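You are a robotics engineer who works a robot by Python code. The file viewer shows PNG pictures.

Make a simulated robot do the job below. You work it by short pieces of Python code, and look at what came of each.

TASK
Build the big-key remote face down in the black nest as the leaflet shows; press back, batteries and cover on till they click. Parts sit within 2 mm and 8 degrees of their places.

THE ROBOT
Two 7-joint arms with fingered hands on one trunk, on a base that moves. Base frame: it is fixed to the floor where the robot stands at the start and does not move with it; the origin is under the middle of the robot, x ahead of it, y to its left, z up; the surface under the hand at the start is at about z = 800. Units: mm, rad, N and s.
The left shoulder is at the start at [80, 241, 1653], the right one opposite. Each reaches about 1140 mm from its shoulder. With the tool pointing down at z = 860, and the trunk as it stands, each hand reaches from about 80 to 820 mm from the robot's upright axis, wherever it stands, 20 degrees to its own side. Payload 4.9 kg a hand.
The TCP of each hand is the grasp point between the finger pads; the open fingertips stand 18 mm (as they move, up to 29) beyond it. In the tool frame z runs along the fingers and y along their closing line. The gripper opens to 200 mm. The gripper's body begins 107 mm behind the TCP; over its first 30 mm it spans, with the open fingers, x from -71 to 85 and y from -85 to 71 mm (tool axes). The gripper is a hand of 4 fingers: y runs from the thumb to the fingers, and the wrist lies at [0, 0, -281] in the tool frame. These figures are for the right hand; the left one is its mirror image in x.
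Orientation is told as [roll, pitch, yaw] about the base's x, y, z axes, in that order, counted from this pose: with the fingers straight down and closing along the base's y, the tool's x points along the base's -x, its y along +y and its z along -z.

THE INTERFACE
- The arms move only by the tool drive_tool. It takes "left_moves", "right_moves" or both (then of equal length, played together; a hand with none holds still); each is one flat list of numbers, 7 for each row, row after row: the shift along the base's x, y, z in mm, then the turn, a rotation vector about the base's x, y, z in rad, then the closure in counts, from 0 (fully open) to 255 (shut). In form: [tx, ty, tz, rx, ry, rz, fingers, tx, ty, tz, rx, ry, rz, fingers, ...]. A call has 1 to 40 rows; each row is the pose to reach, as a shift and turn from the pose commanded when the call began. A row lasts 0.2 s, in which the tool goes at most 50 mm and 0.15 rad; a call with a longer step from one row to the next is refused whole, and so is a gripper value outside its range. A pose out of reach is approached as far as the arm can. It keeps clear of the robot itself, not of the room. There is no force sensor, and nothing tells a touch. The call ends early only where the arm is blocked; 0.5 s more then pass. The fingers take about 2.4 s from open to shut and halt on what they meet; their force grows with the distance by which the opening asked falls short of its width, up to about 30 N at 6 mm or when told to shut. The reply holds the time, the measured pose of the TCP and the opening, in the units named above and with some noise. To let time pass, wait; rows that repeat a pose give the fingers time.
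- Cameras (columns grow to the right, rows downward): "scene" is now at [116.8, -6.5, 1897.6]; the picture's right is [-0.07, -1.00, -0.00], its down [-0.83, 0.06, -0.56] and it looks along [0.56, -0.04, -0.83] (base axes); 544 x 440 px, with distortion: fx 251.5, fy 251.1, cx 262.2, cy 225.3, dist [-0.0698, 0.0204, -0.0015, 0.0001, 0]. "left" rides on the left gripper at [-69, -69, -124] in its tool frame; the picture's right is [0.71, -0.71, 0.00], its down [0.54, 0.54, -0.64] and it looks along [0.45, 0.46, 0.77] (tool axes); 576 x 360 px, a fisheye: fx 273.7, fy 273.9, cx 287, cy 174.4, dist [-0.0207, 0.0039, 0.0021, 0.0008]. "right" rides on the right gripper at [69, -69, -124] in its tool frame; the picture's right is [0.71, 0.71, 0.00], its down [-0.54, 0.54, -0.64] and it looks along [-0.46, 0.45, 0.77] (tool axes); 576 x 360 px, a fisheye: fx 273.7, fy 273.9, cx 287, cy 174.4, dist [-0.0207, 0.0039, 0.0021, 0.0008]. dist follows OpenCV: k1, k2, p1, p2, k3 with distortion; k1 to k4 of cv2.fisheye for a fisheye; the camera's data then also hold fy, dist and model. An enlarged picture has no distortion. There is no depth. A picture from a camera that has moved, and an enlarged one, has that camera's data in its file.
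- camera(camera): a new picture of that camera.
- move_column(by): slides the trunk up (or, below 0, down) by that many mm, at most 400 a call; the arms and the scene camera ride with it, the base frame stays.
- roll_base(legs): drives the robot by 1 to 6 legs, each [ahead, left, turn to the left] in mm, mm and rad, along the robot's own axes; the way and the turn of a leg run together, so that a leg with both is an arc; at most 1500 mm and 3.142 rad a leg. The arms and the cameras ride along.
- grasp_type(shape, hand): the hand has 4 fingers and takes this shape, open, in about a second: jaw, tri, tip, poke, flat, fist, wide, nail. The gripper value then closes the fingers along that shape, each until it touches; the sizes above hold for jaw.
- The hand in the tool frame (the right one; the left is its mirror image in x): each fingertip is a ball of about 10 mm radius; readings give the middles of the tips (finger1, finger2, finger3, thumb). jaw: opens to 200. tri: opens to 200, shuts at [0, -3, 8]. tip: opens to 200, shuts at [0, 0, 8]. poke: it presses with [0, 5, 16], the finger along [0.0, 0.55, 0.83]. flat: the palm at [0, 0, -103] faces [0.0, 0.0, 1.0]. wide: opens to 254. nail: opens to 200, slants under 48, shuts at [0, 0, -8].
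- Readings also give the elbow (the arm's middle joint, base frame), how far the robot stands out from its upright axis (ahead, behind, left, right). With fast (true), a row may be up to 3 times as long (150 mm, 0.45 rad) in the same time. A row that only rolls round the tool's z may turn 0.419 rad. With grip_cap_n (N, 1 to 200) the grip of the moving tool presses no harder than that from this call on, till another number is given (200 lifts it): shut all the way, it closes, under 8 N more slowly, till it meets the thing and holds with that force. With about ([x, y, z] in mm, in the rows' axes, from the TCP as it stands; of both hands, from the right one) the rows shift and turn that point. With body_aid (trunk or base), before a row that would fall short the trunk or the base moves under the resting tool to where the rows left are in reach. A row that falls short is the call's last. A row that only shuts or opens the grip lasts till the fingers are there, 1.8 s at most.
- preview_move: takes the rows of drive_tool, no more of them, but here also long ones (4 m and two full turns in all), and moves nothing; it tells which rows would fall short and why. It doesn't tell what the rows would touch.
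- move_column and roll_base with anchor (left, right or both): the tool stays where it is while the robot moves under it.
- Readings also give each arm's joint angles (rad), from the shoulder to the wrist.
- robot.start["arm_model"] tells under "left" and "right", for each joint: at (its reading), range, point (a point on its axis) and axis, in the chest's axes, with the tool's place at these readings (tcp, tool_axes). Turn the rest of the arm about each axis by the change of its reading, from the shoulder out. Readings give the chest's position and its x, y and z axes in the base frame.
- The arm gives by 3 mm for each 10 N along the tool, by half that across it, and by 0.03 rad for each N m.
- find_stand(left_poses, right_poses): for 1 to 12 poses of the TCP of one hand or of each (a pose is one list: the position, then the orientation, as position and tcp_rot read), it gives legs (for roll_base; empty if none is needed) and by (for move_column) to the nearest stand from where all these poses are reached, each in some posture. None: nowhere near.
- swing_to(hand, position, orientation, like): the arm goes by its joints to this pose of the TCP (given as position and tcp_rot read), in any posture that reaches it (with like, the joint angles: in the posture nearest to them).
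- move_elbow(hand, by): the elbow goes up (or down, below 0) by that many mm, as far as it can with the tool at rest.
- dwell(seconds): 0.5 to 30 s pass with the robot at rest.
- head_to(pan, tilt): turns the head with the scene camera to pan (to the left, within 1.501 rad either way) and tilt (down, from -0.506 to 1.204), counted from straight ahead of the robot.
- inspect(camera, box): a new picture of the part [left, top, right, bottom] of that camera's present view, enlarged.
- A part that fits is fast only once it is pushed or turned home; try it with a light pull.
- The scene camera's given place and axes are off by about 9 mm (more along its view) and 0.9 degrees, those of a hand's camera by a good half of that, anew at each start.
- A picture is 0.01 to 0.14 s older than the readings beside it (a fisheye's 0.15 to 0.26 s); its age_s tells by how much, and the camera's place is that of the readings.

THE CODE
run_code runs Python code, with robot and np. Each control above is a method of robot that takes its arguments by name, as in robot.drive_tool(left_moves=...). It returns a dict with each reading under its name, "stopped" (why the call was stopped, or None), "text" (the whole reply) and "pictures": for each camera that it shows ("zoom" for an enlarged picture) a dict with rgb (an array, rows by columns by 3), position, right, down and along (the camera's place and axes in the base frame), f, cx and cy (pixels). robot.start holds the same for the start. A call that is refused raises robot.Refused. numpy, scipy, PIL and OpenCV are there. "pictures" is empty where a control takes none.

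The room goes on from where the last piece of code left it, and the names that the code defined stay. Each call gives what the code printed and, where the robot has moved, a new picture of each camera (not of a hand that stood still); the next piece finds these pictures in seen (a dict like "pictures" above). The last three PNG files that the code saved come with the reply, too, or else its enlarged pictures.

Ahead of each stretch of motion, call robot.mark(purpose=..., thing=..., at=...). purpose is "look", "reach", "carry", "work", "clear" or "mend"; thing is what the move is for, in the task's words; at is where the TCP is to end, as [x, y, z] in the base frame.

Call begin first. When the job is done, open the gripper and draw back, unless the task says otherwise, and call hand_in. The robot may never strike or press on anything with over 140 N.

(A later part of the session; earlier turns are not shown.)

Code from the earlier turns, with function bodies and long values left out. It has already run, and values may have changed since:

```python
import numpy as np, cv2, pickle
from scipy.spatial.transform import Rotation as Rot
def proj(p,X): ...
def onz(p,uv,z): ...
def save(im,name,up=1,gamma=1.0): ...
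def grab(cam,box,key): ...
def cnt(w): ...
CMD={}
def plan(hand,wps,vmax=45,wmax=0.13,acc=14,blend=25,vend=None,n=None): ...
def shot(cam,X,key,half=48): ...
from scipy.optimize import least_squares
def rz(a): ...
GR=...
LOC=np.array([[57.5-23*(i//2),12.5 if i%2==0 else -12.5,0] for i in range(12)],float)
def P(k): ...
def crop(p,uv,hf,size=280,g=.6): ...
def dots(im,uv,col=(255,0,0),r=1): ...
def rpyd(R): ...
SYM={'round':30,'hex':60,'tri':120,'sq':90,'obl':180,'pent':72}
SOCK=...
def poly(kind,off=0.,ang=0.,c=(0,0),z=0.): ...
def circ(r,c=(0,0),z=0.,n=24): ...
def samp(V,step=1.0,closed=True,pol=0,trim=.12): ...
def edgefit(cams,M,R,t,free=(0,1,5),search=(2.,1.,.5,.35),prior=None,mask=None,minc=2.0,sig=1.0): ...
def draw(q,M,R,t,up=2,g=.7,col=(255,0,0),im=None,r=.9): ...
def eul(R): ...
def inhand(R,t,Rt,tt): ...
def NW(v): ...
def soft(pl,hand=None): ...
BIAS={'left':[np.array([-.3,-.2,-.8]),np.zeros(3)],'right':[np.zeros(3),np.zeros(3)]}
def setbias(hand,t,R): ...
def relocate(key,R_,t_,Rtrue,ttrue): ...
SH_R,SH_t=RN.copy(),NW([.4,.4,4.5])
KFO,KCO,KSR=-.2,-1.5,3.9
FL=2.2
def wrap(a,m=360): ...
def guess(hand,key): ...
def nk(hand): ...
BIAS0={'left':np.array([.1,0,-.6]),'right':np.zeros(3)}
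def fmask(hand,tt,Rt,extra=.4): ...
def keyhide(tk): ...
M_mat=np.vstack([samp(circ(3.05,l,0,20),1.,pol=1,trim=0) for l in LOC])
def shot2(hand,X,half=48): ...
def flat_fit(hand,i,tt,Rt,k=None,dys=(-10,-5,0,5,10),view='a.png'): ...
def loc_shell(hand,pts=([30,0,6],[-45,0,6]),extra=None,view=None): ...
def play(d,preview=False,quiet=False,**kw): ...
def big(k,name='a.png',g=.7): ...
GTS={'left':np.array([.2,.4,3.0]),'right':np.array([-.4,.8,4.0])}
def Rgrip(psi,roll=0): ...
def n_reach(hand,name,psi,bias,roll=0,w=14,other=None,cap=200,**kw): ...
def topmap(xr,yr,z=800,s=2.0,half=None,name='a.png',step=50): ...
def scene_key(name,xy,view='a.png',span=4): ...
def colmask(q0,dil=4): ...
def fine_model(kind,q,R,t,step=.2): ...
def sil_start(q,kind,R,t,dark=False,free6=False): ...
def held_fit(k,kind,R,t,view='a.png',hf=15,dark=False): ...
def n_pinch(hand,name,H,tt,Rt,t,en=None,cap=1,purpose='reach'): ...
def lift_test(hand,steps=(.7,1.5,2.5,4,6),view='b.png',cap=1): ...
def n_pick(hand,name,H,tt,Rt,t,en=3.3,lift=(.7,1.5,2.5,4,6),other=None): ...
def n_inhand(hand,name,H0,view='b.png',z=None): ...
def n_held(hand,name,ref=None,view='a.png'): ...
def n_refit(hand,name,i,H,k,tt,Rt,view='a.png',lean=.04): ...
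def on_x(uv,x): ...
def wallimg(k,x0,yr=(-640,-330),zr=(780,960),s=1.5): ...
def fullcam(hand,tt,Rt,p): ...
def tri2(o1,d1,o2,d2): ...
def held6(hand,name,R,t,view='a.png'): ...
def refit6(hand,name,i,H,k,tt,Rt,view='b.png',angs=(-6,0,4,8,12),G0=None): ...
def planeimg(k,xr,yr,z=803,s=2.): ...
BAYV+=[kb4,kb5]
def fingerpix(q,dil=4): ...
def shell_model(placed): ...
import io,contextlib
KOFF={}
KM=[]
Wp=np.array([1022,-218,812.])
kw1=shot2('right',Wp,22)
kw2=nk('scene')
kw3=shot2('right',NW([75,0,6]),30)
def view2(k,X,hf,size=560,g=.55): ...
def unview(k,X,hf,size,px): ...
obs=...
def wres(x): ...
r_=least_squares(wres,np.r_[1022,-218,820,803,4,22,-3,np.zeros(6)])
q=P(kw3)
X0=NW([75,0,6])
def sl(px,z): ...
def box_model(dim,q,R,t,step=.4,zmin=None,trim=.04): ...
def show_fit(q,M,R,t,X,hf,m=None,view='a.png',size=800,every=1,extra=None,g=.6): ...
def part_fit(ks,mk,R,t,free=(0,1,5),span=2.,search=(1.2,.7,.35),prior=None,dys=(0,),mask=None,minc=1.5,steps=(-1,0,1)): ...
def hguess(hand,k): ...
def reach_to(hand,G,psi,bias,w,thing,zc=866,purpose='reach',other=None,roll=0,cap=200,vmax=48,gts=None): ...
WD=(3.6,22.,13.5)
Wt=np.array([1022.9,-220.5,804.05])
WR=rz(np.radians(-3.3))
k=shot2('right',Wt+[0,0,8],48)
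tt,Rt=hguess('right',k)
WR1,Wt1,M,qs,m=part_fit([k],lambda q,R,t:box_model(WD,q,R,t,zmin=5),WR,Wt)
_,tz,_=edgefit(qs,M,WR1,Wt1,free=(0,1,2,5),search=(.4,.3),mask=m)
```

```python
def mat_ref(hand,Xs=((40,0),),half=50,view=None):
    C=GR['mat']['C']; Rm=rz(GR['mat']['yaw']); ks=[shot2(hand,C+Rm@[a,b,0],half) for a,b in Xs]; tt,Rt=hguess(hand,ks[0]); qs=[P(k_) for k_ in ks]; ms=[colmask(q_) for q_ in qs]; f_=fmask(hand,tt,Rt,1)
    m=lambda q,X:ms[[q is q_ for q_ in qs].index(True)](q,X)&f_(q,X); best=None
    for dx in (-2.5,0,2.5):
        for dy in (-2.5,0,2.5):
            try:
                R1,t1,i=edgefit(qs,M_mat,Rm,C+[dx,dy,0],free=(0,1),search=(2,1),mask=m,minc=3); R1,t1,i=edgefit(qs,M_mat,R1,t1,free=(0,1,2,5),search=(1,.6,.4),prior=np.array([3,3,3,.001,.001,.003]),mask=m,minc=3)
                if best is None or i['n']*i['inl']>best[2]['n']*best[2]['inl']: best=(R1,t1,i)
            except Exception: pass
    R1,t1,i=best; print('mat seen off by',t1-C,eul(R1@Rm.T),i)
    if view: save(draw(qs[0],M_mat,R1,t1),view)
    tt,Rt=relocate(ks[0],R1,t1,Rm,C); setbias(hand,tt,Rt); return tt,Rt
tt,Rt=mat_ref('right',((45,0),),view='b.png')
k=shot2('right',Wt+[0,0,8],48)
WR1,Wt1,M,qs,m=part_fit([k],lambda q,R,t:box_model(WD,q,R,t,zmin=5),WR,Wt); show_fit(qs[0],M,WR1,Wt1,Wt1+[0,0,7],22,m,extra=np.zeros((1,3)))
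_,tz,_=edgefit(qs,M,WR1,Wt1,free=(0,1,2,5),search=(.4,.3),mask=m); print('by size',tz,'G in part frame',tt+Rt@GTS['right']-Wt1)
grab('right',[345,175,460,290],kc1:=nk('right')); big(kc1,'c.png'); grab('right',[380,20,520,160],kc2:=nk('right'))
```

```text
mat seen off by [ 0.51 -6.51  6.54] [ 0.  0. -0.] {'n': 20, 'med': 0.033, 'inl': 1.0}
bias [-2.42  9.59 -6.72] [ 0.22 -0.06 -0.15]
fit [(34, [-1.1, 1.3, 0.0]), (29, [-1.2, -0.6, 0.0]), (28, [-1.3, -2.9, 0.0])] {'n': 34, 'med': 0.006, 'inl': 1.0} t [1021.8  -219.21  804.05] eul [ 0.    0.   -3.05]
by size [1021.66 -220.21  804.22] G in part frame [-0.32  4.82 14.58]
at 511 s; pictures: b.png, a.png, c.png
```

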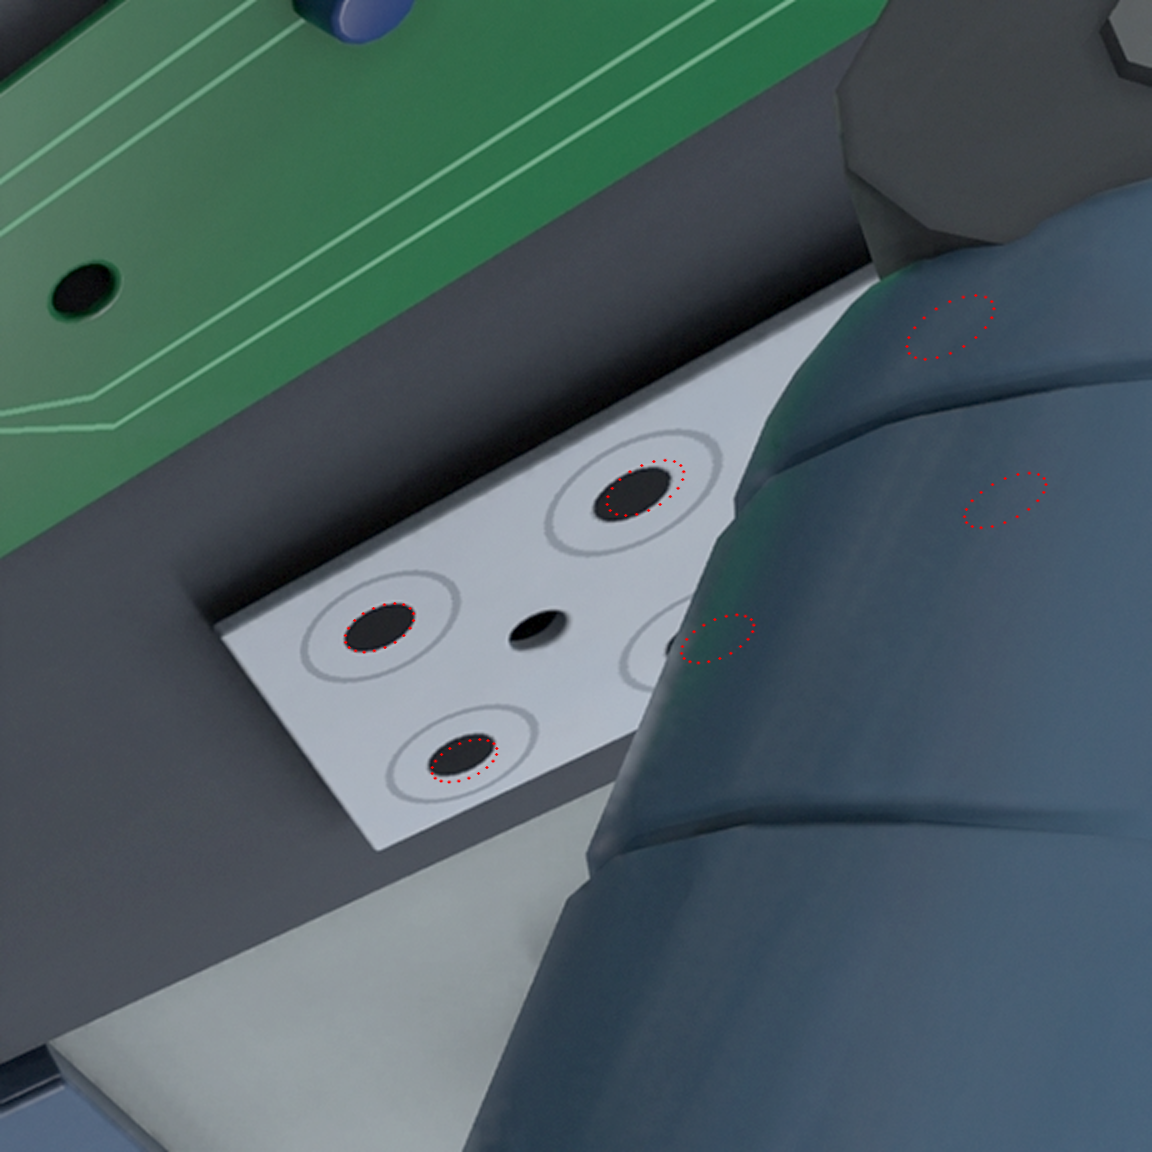

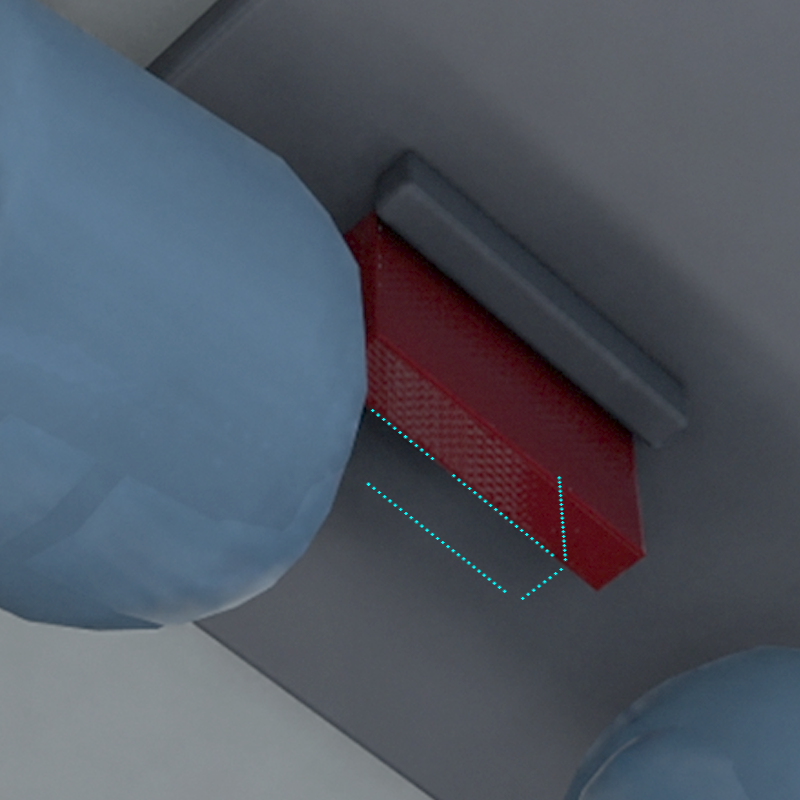

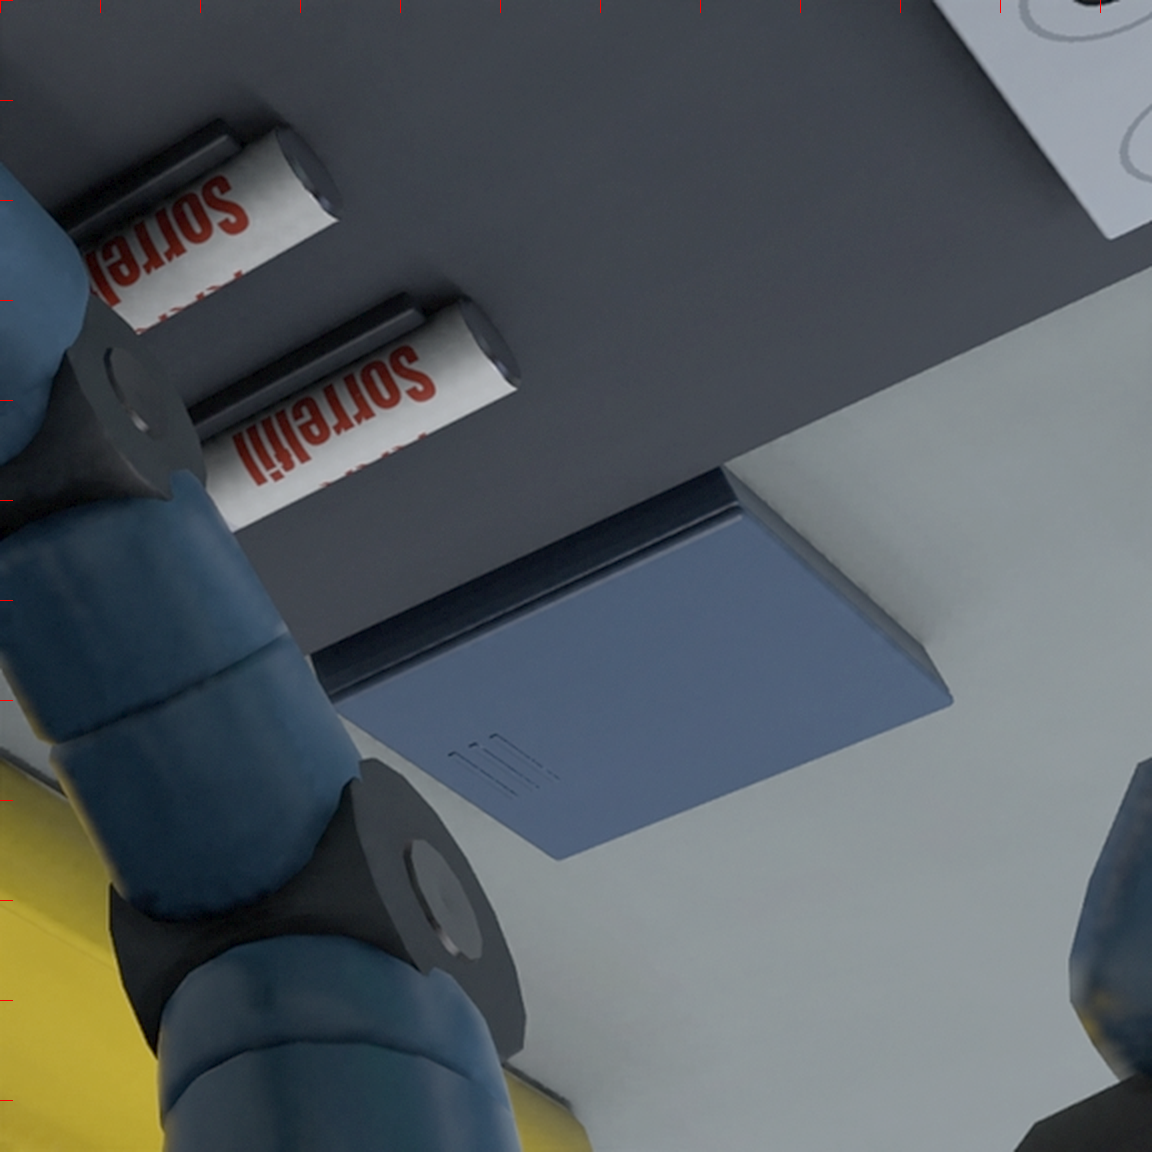

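```python
BIAS['right']=[np.array([-1.3,3.3,-.5]),np.zeros(3)]
C=GR['mat']['C']; Rm=rz(GR['mat']['yaw']); km=shot2('right',C+Rm@[48,0,0],34); tt,Rt=hguess('right',km); q=P(km)
Mv=M_mat[(M_mat[:,0]>50)|((M_mat[:,0]>28)&(M_mat[:,1]<0))]
R1,t1,i=edgefit([q],Mv,Rm,C,free=(0,1),search=(3,2,1),minc=3); R1,t1,i=edgefit([q],Mv,R1,t1,free=(0,1,2,5),search=(.8,.5,.4),prior=np.array([3,3,3,.001,.001,.003]),minc=3); print(t1-C,eul(R1@Rm.T),i)
tt,Rt=relocate(km,R1,t1,Rm,C); setbias('right',tt,Rt)
k=shot2('right',Wt+[0,0,8],48)
WR1,Wt1,M,qs,m=part_fit([k],lambda q,R,t:box_model(WD,q,R,t,zmin=5),WR,Wt); show_fit(qs[0],M,WR1,Wt1,Wt1+[0,0,7],22,m,extra=np.zeros((1,3)))
_,tz,_=edgefit(qs,M,WR1,Wt1,free=(0,1,2,5),search=(.4,.3),mask=m); print('by size',tz,'G in part frame',tt+Rt@GTS['right']-Wt1)
```

```text
[ 0.36 -0.1   1.34] [ 0.    0.   -0.08] {'n': 60, 'med': 0.086, 'inl': 0.73}
bias [-1.95  3.39 -1.58] [ 0.22 -0.06 -0.07]
fit [(88, [-1.2, 0.9, 0.0]), (87, [-1.2, 0.9, 0.0]), (87, [-1.2, 0.9, 0.0])] {'n': 116, 'med': 0.043, 'inl': 0.76} t [1021.69 -219.55  804.05] eul [ 0.    0.   -2.61]
by size [1023.77 -217.11  800.24] G in part frame [ 0.26 -1.04 19.73]
at 511 s; pictures: a.png
```

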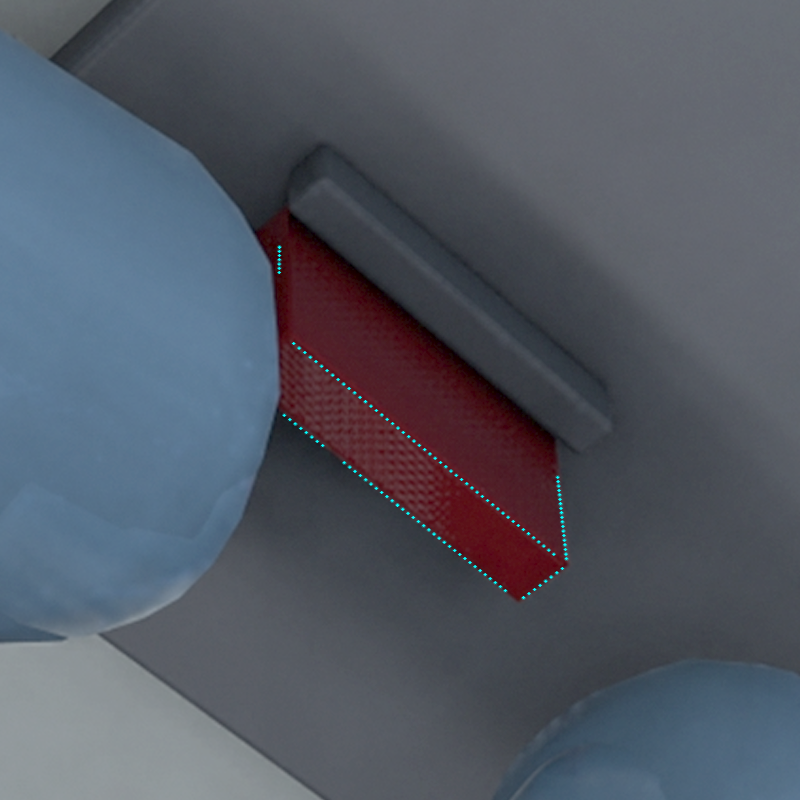

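```python
def pinch_move(hand,d,thing,cap=1,wait=2,purpose='reach',gshut=255):
    p0,Rc,g=CMD[hand]; d=np.array(d,float); tg=p0+d; lat=np.r_[d[:2],0]; robot.mark(purpose=purpose,thing=thing,at=[float(v) for v in tg])
    play({hand:([(p0+lat*.7+[0,0,d[2]*.1],Rc,g)] if np.linalg.norm(lat)>3 or d[2]<-14 else [])+[(p0+lat+[0,0,d[2]*.45],Rc,g),(p0+lat+[0,0,d[2]*.92],Rc,g),(tg,Rc,g)]+[(tg,Rc,gshut)]*wait},grip_cap_n=cap)
pinch_move('right',[0.1,1.7,-10.2],'IR window')
WD=(3.6,21.7,13.5); k=shot2('right',Wt+[0,0,8],48); tt,Rt=hguess('right',k)
WR1,Wt1,M,qs,m=part_fit([k],lambda q,R,t:box_model(WD,q,R,t,zmin=5),WR,Wt1,span=1); show_fit(qs[0],M,WR1,Wt1,Wt1+[0,0,7],22,m,extra=np.zeros((1,3))); print('G in part frame',tt+Rt@GTS['right']-Wt1)
```

```text
right t 513.2 pos [1023.3 -222.8  818.8] err [-0.31  0.98 -0.35] rpy [ 0.17  0.   -3.38] rerr [ 0.17 -0.01 -0.08] w 15.1 q [0.586, 0.278, -0.771, 1.372, 0.195, -1.571, -1.344] chestz 1562.4
  tips [[143.0, -0.2, -10.0], [0.8, 17.4, -7.6], [-140.9, -0.3, -9.3], [-0.2, -18.3, -8.1]]
fit [(50, [0.6, 0.0, 0.0]), (48, [0.6, -0.0, 0.0]), (46, [0.6, 0.0, 0.0])] {'n': 66, 'med': 0.051, 'inl': 0.76} t [1022.27 -219.55  804.05] eul [ 0.    0.   -3.91]
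G in part frame [-0.19  0.71  9.93]
at 513 s; pictures: scene, right, a.png
```

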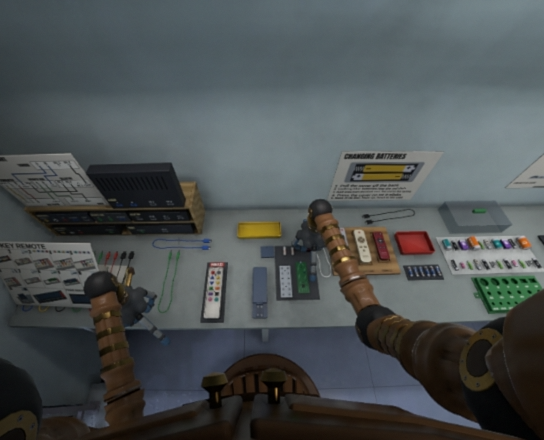

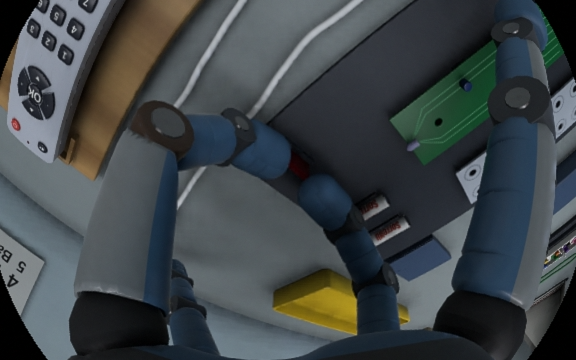

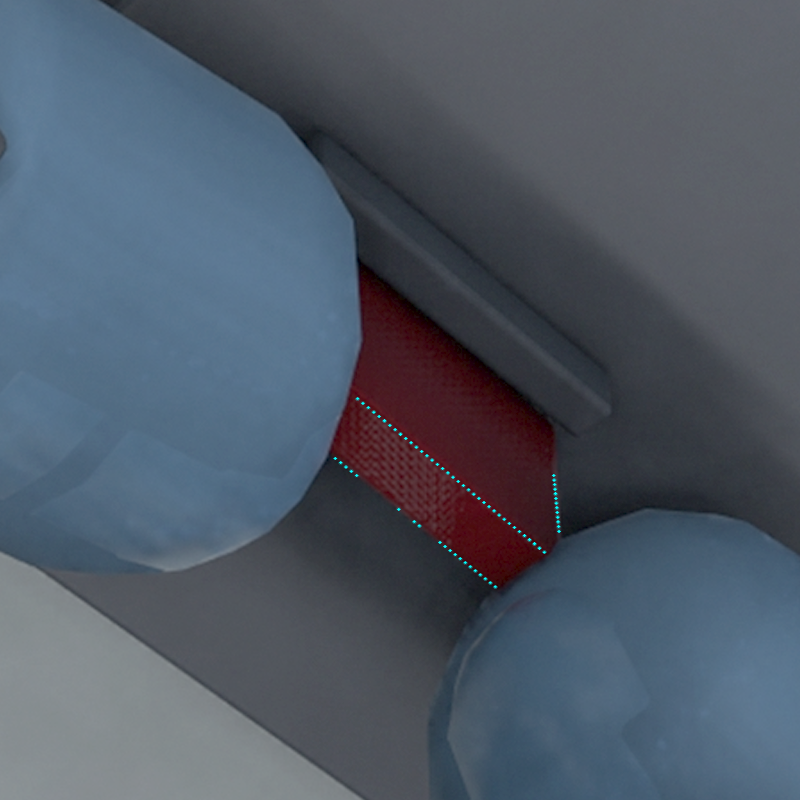

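```python
HW0=inhand(WR1,Wt1,Rt,tt); print(HW0[1])
p0,Rc,g=CMD['right']; robot.mark(purpose='carry',thing='IR window',at=[float(v) for v in p0+[0,0,12]])
play({'right':[(p0+[0,0,z_],Rc,255) for z_ in (.7,1.5,2.6,4.5,8,12)]},grip_cap_n=1)
def held_box(hand,H,dim,Gz,view='a.png',tt=None,Rt=None,k=None,hf=22,zmin=None,tilt=.06):
    if k is None: k=shot2(hand,CMD[hand][0]+BIAS[hand][0]+CMD[hand][1]@H[1]+[0,0,dim[2]/2],48)
    if tt is None: tt,Rt=hguess(hand,k)
    R,t,M,qs,m=part_fit([k],lambda q,R,t:box_model(dim,q,R,t,step=.25,zmin=zmin),Rt@H[0],tt+Rt@H[1],span=.6,free=(0,1,3,4,5),search=(.9,.5,.3),prior=np.array([1,1,1,tilt,tilt,.03]),minc=1.)
    show_fit(qs[0],M,R,t,t+[0,0,dim[2]/2],hf,m,extra=np.zeros((1,3)),view=view,every=2); H1=inhand(R,t,Rt,tt); print('in tool',H1[1],'grip point in tool',Rt.T@(t+R@[0,0,Gz]-tt)); return H1,R,t
HW,_,_=held_box('right',(HW0[0],HW0[1]+[0,0,.5]),WD,10.5)
```

```text
[-0.53  0.77 13.93]
right t 514.8 pos [1023.6 -223.4  831.6] err [-0.01  0.38  0.45] rpy [ 0.23  0.06 -3.55] rerr [ 0.23  0.04 -0.25] w 15.8 q [0.593, 0.276, -0.768, 1.405, 0.194, -1.602, -1.346] chestz 1562.4
  tips [[141.7, -0.8, -8.5], [0.8, 17.4, -7.6], [-140.7, 0.6, -8.2], [-0.2, -18.3, -8.1]]
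fit [(172, [0.1, 0.6, 0.0]), (171, [0.2, 0.6, 0.0]), (171, [0.2, 0.6, 0.0])] {'n': 205, 'med': 0.028, 'inl': 0.84} t [1022.51 -219.33  816.02] eul [ 1.13  0.81 -3.63]
in tool [-0.63  1.35 14.43] grip point in tool [-0.78  1.18  3.93]
at 515 s; pictures: scene, right, a.png
```

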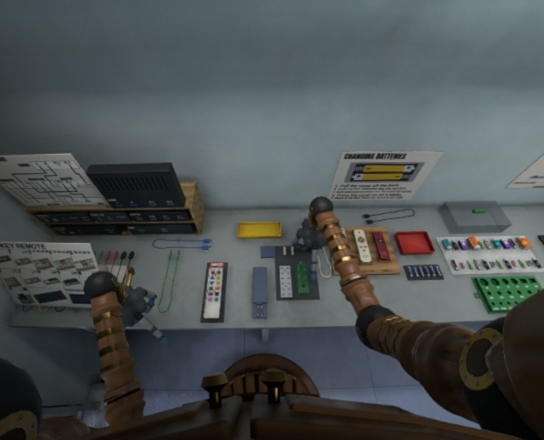

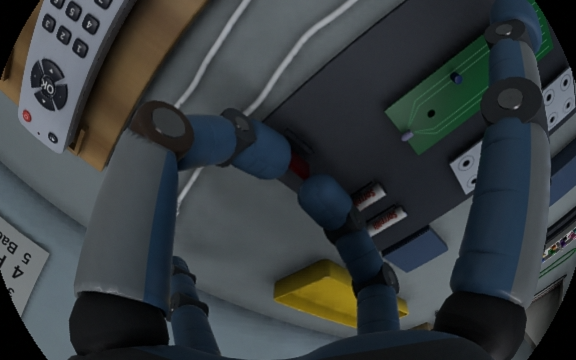

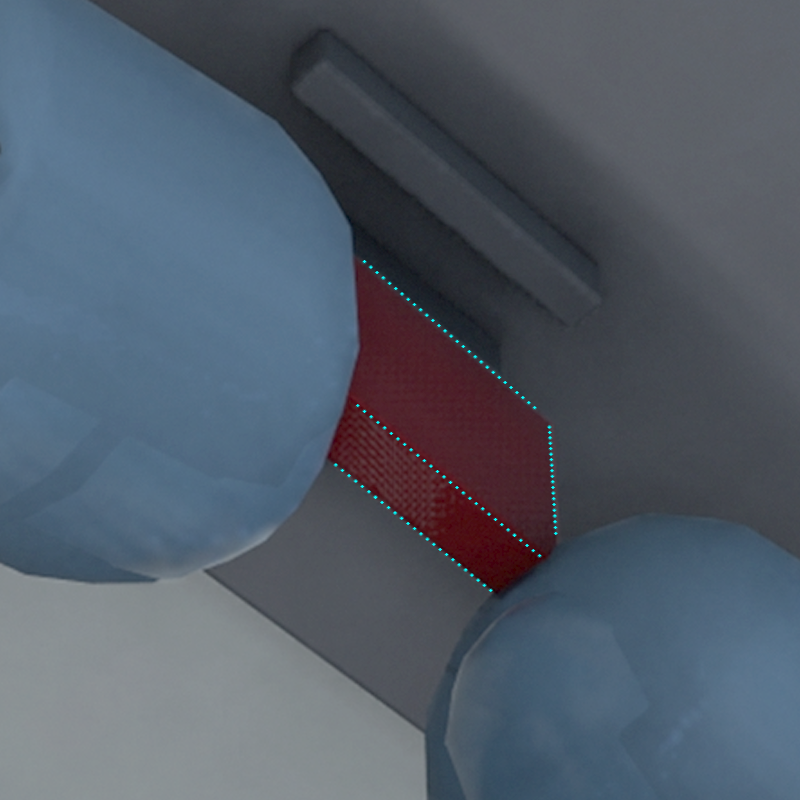

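```python
def carry_to(hand,H,Rp,tp,bias,thing,zc=866,lift=(5,),vmax=48,cap=1,level=True,other=None,gs=255,acc=22,vend=11):
    BIAS[hand]=[np.array(bias,float),np.zeros(3)]; p0,Rc,g=CMD[hand]; dy=wrap(eul(Rp)[2]-eul(Rc@H[0])[2],360); Rt_=rz(np.radians(dy))@Rc if level else Rp@H[0].T; pt=tp-Rt_@H[1]-BIAS[hand][0]; print('to',pt,rpyd(Rt_))
    robot.mark(purpose='carry',thing=thing,at=[float(v) for v in pt]); d=pt-p0; u=np.r_[d[:2]/np.linalg.norm(d[:2]),0]; pl=[(p0+[0,0,z_],Rc,gs) for z_ in lift]; c0=CMD[hand]
    if pl: CMD[hand]=list(pl[-1])
    pl+=soft(plan(hand,[(np.r_[p0[:2],zc]+u*15,None,gs),(np.r_[pt[:2],max(zc,pt[2]+12)],Rt_,gs),(pt,None,gs)],vmax=vmax,acc=acc,vend=vend,blend=22)); CMD[hand]=c0
    play({hand:pl,**(other or {})},grip_cap_n=cap); print(len(pl),'rows')
def in_shell(R,t): 
    Rl=SH_R.T@R; tl=SH_R.T@(t-SH_t); print('in shell: xyz',tl,'yaw %.2f'%eul(Rl)[2],'lean',np.degrees(Rl[:2,2])); return Rl,tl
carry_to('right',HW,SH_R,SH_t+SH_R@[75.6,0,13.5],(-1,2.5,-.3),'IR window',zc=864)
def win_look(view='a.png'):
    global HW
    X=CMD['right'][0]+BIAS['right'][0]+CMD['right'][1]@HW[1]; tt,Rt=loc_shell('right',pts=([35,0,6],),extra=keyhide(X)); k=shot2('right',X+[0,0,4],48)
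    HW,R,t=held_box('right',HW,WD,10.5,view=None,tt=tt,Rt=Rt,k=k); q=P(k); slot=np.vstack([samp(np.array([[73.2,-11.5,7.5],[78,-11.5,7.5],[78,11.5,7.5],[73.2,11.5,7.5]]),.8,trim=0)[:,:3]]); 
    show_fit(q,box_model(WD,q,R,t),R,t,t+[0,0,4],22,colmask(q),view=view,extra=SH_t+slot@SH_R.T,size=1000); in_shell(R,t); return R,t,tt,Rt
R_,t_,tt,Rt=win_look()
```

```text
to [960.71 180.67 841.97] [-0.    0.   -3.14]
right t 518.5 pos [961.2 183.1 841.3] err [ 0.49  2.43 -0.67] rpy [ 0.11  0.06 -3.38] rerr [ 0.12  0.05 -0.24] w 15.8 q [-0.209, 0.524, -0.833, 1.129, 0.38, -1.499, -0.565] chestz 1563.9
  tips [[141.7, -0.8, -8.5], [0.8, 17.4, -7.6], [-140.7, 0.6, -8.2], [-0.2, -18.3, -8.1]]
15 rows
shell seen off by [-0.62  0.46  0.38] [-0.    0.01  0.09] {'n': 443, 'med': 0.047, 'inl': 0.85}
bias [-0.64  2.86 -0.76] [ 0.14 -0.04 -0.37]
fit [(199, [0.4, -0.0, 0.0]), (197, [0.4, -0.0, 0.0]), (197, [0.4, -0.0, 0.0])] {'n': 201, 'med': 0.046, 'inl': 0.99} t [961.14 184.87 826.79] eul [ 3.65 -0.41 -1.66]
in tool [-0.98  1.37 14.43] grip point in tool [-0.93  0.73  3.95]
in shell: xyz [76.31  0.43 13.05] yaw 1.57 lean [-0.31 -3.66]
at 519 s; pictures: scene, right, a.png
```

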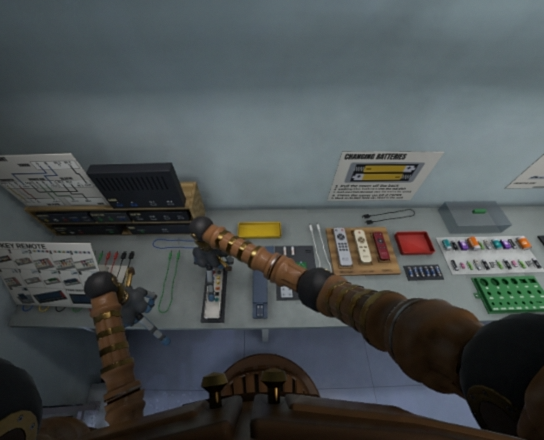

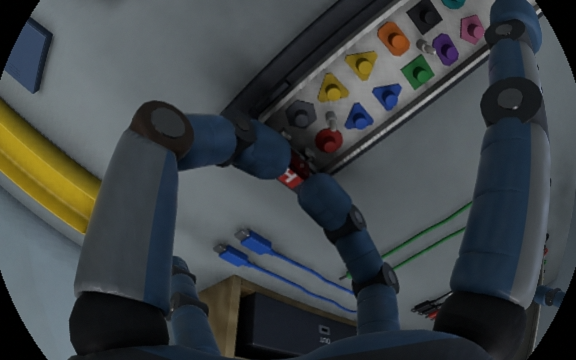

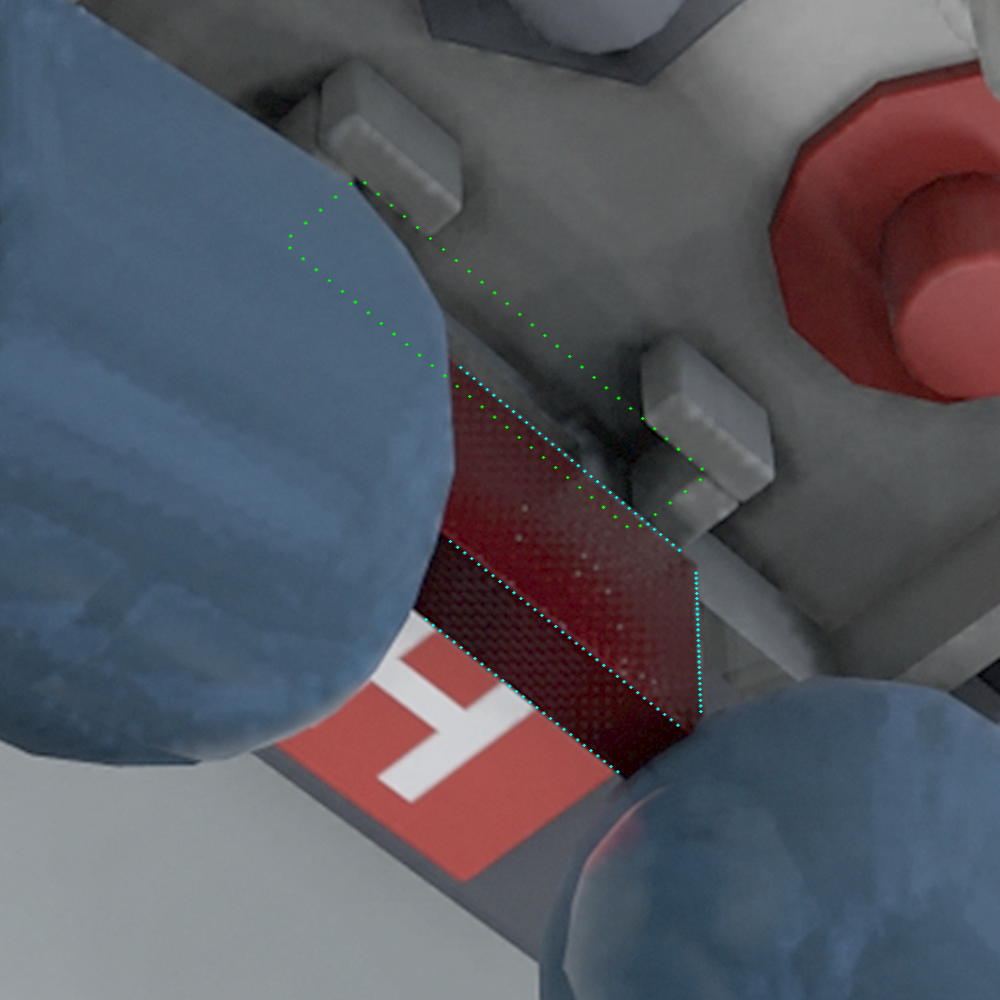

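```python
def move_part(hand,R,t,Rp,tp,fs=(.3,.7,.95,1),lf=0,cap=1,gs=255,dead=.25,latfirst=True):
    p0,Rc,g=CMD[hand]; D=Rot.from_rotvec(lf*np.cross(R[:,2],Rp[:,2])).as_matrix(); D=rz(np.radians(wrap(eul(Rp)[2]-eul(D@R)[2],360)))@D; tt_=p0+BIAS[hand][0]
    p1=tp+D@(tt_-t)-BIAS[hand][0]; d=p1-p0; d[:2]*=np.abs(d[:2])>dead; print('move',d,np.round(np.degrees(Rot.from_matrix(D).as_rotvec()),2))
    play({hand:[(p0+np.r_[d[:2]*(1 if latfirst else f_),d[2]*f_],D@Rc,gs) for f_ in fs]},grip_cap_n=cap,quiet=True)
HWm=(Rot.from_rotvec(.5*Rot.from_matrix(HW[0]@HW0[0].T).as_rotvec()).as_matrix()@HW0[0],np.array([-.85,1.3,14.35])); HW=HWm
_hb=held_box
R_,t_=Rt@HW[0],tt+Rt@HW[1]; in_shell(R_,t_)
move_part('right',R_,t_,SH_R,SH_t+SH_R@[75.55,0,9.6])
def win_look(view='a.png'):
    X=CMD['right'][0]+BIAS['right'][0]+CMD['right'][1]@HW[1]; tt,Rt=loc_shell('right',pts=([35,0,6],),extra=keyhide(X)); k=shot2('right',X+[0,0,4],48)
    R,t=Rt@HW[0],tt+Rt@HW[1]; q=P(k); slot=samp(np.array([[73.2,-11.5,7.5],[78,-11.5,7.5],[78,11.5,7.5],[73.2,11.5,7.5]]),.8,trim=0)[:,:3]
    show_fit(q,box_model(WD,q,R,t),R,t,t+[0,0,4],20,colmask(q),view=view,extra=SH_t+slot@SH_R.T,size=1000); in_shell(R,t); return R,t,tt,Rt
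R_,t_,tt,Rt=win_look()
```

```text
in shell: xyz [76.17  0.36 13.13] yaw 0.40 lean [-0.18 -1.8 ]
move [-0.65 -0.32 -3.53] [ 0.   0.  -0.4]
shell seen off by [-0.1   0.58 -0.73] [-0.01  0.04  0.06] {'n': 441, 'med': 0.05, 'inl': 0.84}
bias [-1.15  2.25 -0.34] [0.13 0.04 0.07]
in shell: xyz [75.05 -0.63 10.01] yaw 0.44 lean [-0.1  -1.79]
at 520 s; pictures: scene, right, a.png
```

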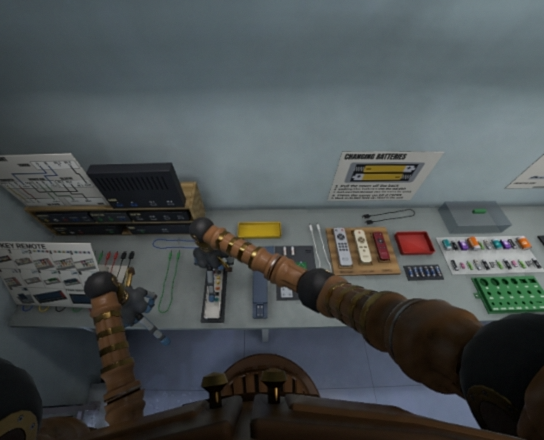

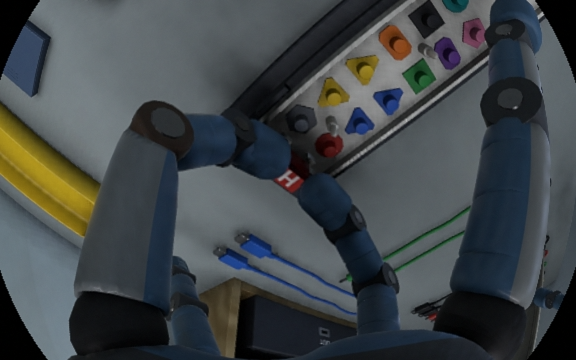

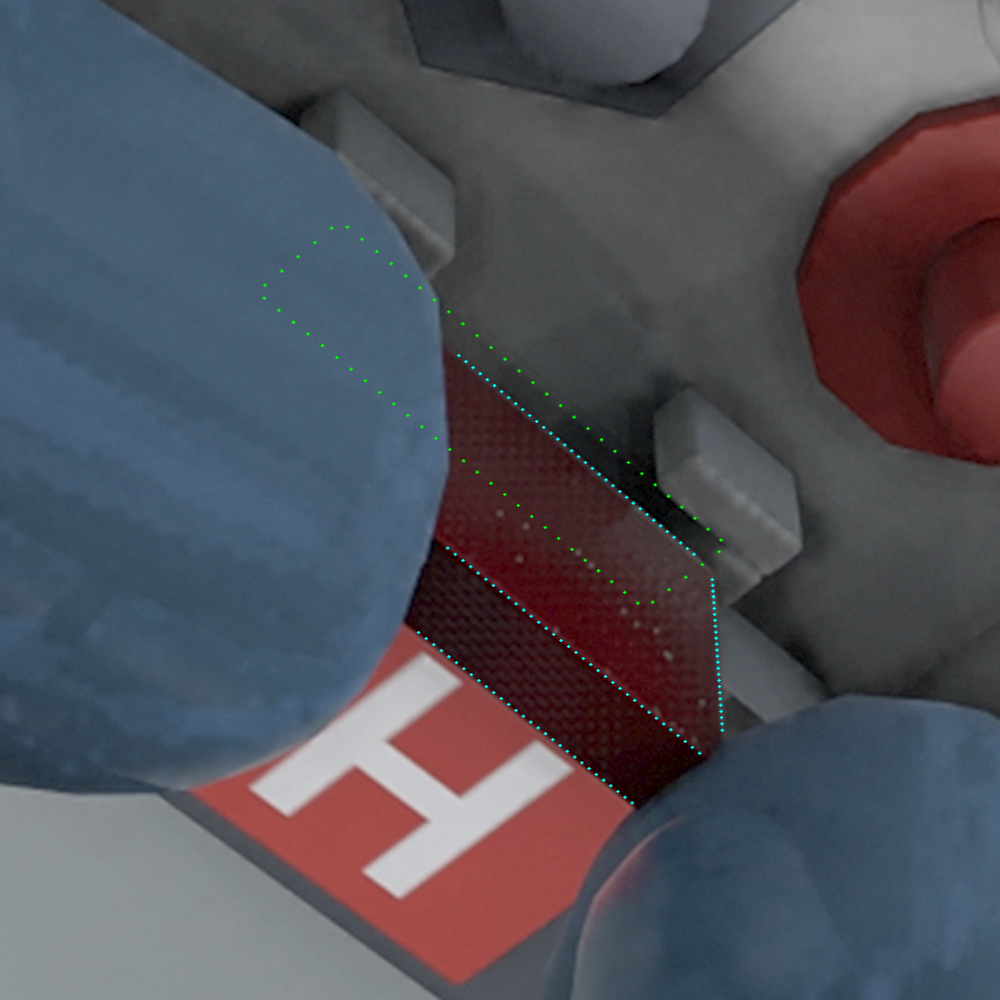

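```python
move_part('right',R_,t_,SH_R,SH_t+SH_R@[75.5,-.1,6.0],fs=(.15,.5,.85,1,1))
R_,t_,tt,Rt=win_look()
```

```text
move [ 0.47  0.51 -4.01] [ 0.    0.   -0.44]
shell seen off by [-0.56  0.1   0.13] [ 0.    0.02 -0.02] {'n': 432, 'med': 0.052, 'inl': 0.87}
bias [-0.63  2.52 -0.44] [0.07 0.1  0.02]
in shell: xyz [75.99  0.18  5.9 ] yaw -0.05 lean [-0.06 -1.73]
at 521 s; pictures: scene, right, a.png
```

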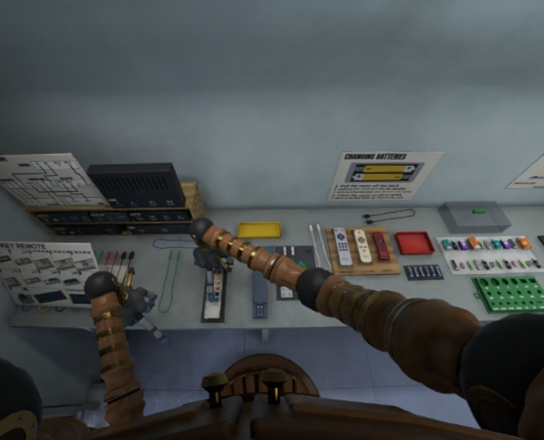

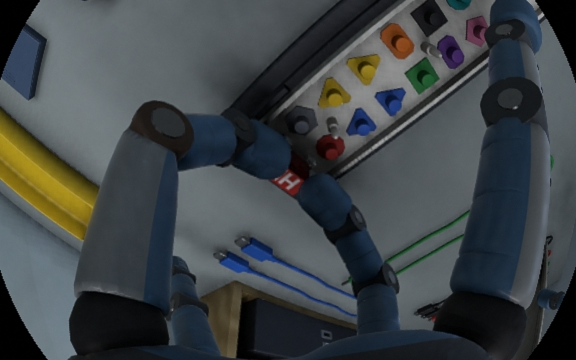

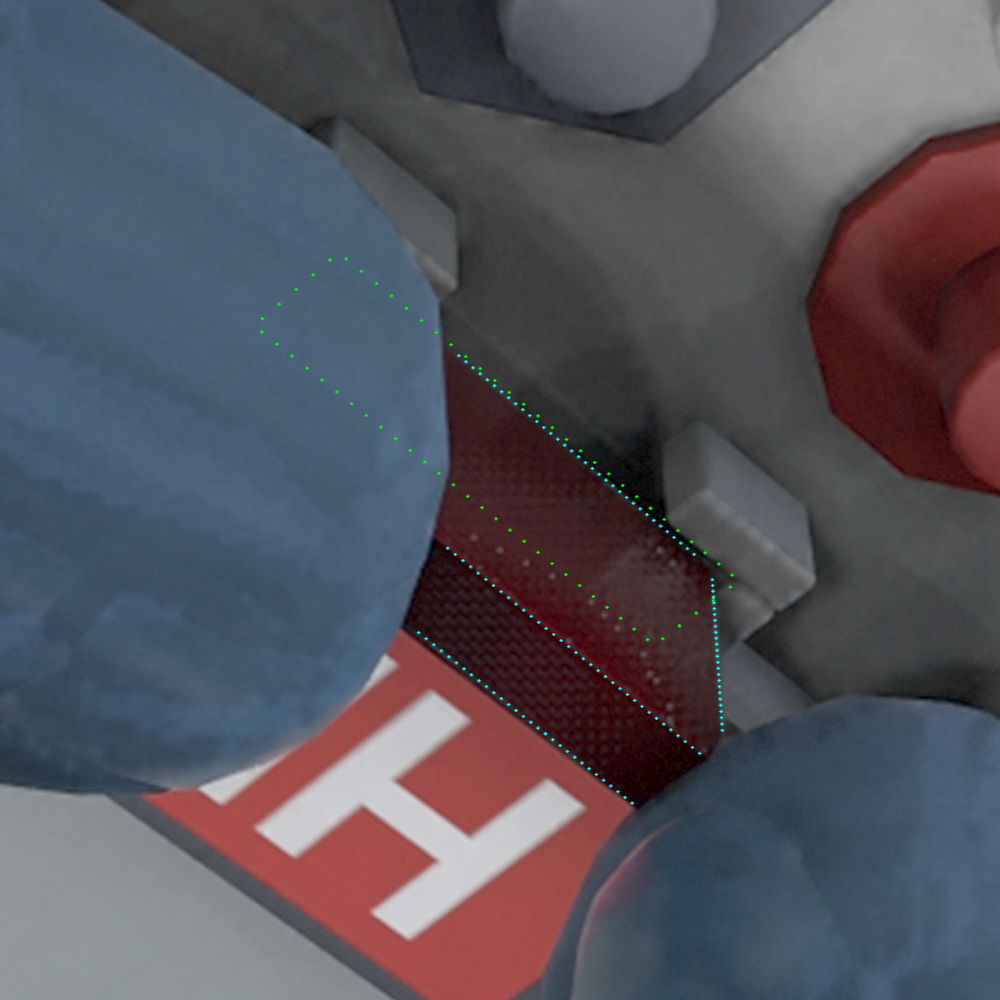

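```python
move_part('right',R_,t_,R_,t_+[-.15,0,-3.2],fs=(.3,.7,1,1),dead=.1)
R_,t_,tt,Rt=win_look()
```

```text
move [-0.15  0.   -3.2 ] [0. 0. 0.]
shell seen off by [-0.69  0.49 -0.65] [ 0.01 -0.    0.  ] {'n': 433, 'med': 0.051, 'inl': 0.87}
bias [-0.55  2.73  0.41] [0.1  0.04 0.  ]
in shell: xyz [75.92  0.39  3.56] yaw -0.07 lean [-0.12 -1.76]
at 522 s; pictures: scene, right, a.png
```

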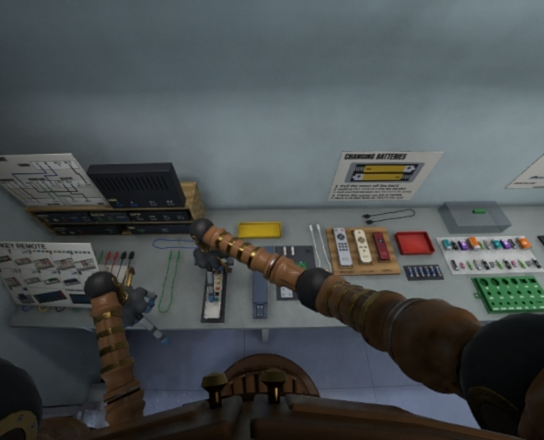

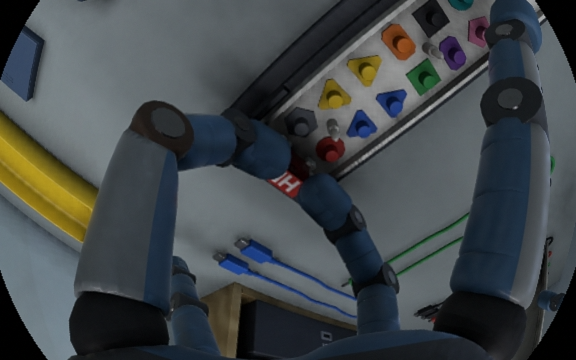

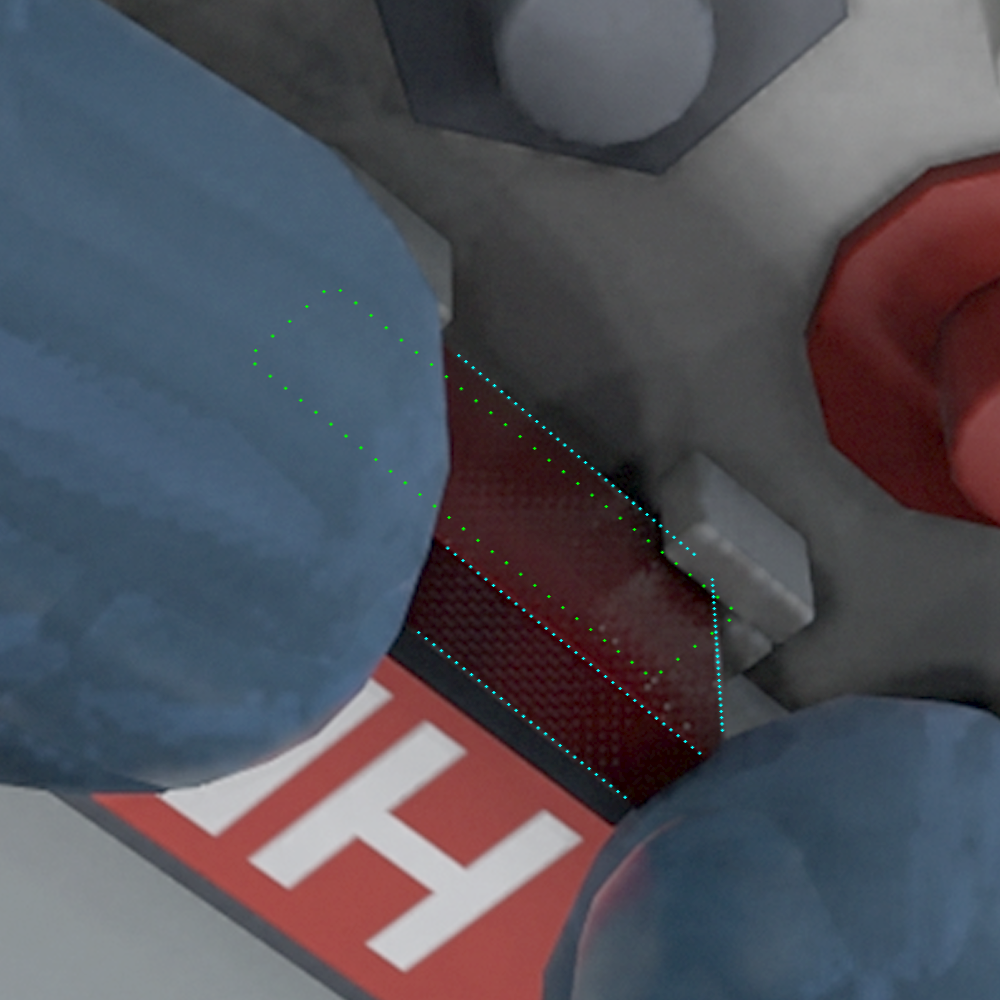

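```python
def let_go(hand,w,thing,up=20,w2=None,cap=1):
    p1,Rc,g=CMD[hand]; robot.mark(purpose='clear',thing=thing,at=[float(v) for v in p1+[0,0,up]])
    play({hand:[(p1,Rc,cnt(w))]},grip_cap_n=cap,quiet=True); play({hand:[(p1+[0,0,up*f_],Rc,cnt(w2 or w)) for f_ in (.15,.5,.85,.98,1)]},grip_cap_n=200,quiet=True)
let_go('right',23,'IR window',up=22,w2=28)
tt,Rt=loc_shell('right',pts=([35,0,6],)); k=shot2('right',NW([75,0,8]),44)
R,t,M,qs,m=part_fit([k],lambda q,R,t:box_model(WD,q,R,t,zmin=6),SH_R,SH_t+SH_R@[75.6,0,2.2],span=.6,free=(0,1,4,5),search=(.9,.5,.3),prior=np.array([1,1,1,.05,.05,.03]),minc=1); in_shell(R,t); show_fit(qs[0],M,R,t,t+[0,0,7],20,m,extra=np.zeros((1,3)),every=2,view='a.png')
def localimg(k,C,yaw,z,xr,yr,s=7,step=10):
    q=P(k); xs=np.arange(xr[0],xr[1],1/s); ys=np.arange(yr[1],yr[0],-1/s); Y,X=np.meshgrid(ys,xs,indexing='ij'); W=np.stack([X.ravel(),Y.ravel(),0*X.ravel()],1)@rz(np.radians(yaw)).T+np.r_[C[:2],z]
    uv=proj(q,W).reshape(*X.shape,2).astype(np.float32); im=np.ascontiguousarray((255*(cv2.remap(q['rgb'],uv[...,0],uv[...,1],cv2.INTER_CUBIC)/255.)**.7).astype(np.uint8))
    for x in range(int(np.ceil(xr[0]/step)*step),int(xr[1]),step):
        cv2.putText(im,str(x),(int((x-xr[0])*s)-10,12),0,.4,(255,0,0),1)
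        for y in range(int(np.ceil(yr[0]/step)*step),int(yr[1]),step): cv2.circle(im,(int(round((x-xr[0])*s)),int(round((yr[1]-y)*s))),1,(255,0,0),-1)
    for y in range(int(np.ceil(yr[0]/step)*step),int(yr[1]),step): cv2.putText(im,str(y),(1,int((yr[1]-y)*s)+4),0,.4,(255,0,0),1)
    return im
C=GR['mat']['C']; print(np.degrees(GR['mat']['yaw']))
ksc=nk('scene'); shot('scene',C+[5,-35,0],ksc,half=30)
save(np.vstack([localimg(BAYV[4],C,np.degrees(GR['mat']['yaw']),C[2],(-80,90),(-32,32)),localimg(BAYV[2],C,np.degrees(GR['mat']['yaw']),C[2],(-80,90),(-32,32))]),'b.png')
save(np.vstack([localimg(k_,C,np.degrees(GR['mat']['yaw']),811.0,(-80,100),(-105,-40),s=6.5) for k_ in (BAYV[4],BAYV[2],kc2)]),'c.png')
```

```text
shell seen off by [0.68 1.   2.85] [-0.    0.16 -0.08] {'n': 474, 'med': 0.058, 'inl': 0.78}
bias [-1.44  2.59 -2.36] [ 0.17 -0.03  0.  ]
fit [(133, [0.7, 0.4, 0.0]), (133, [0.7, 0.4, 0.0]), (133, [0.7, 0.4, 0.0])] {'n': 133, 'med': 0.044, 'inl': 1.0} t [961.11 184.87 815.94] eul [ 0.18 -2.52 -4.15]
in shell: xyz [76.28  0.43  2.2 ] yaw -0.92 lean [-2.52 -0.14]
-3.1951052353033322
at 524 s; pictures: scene, right, a.png, b.png, c.png
```

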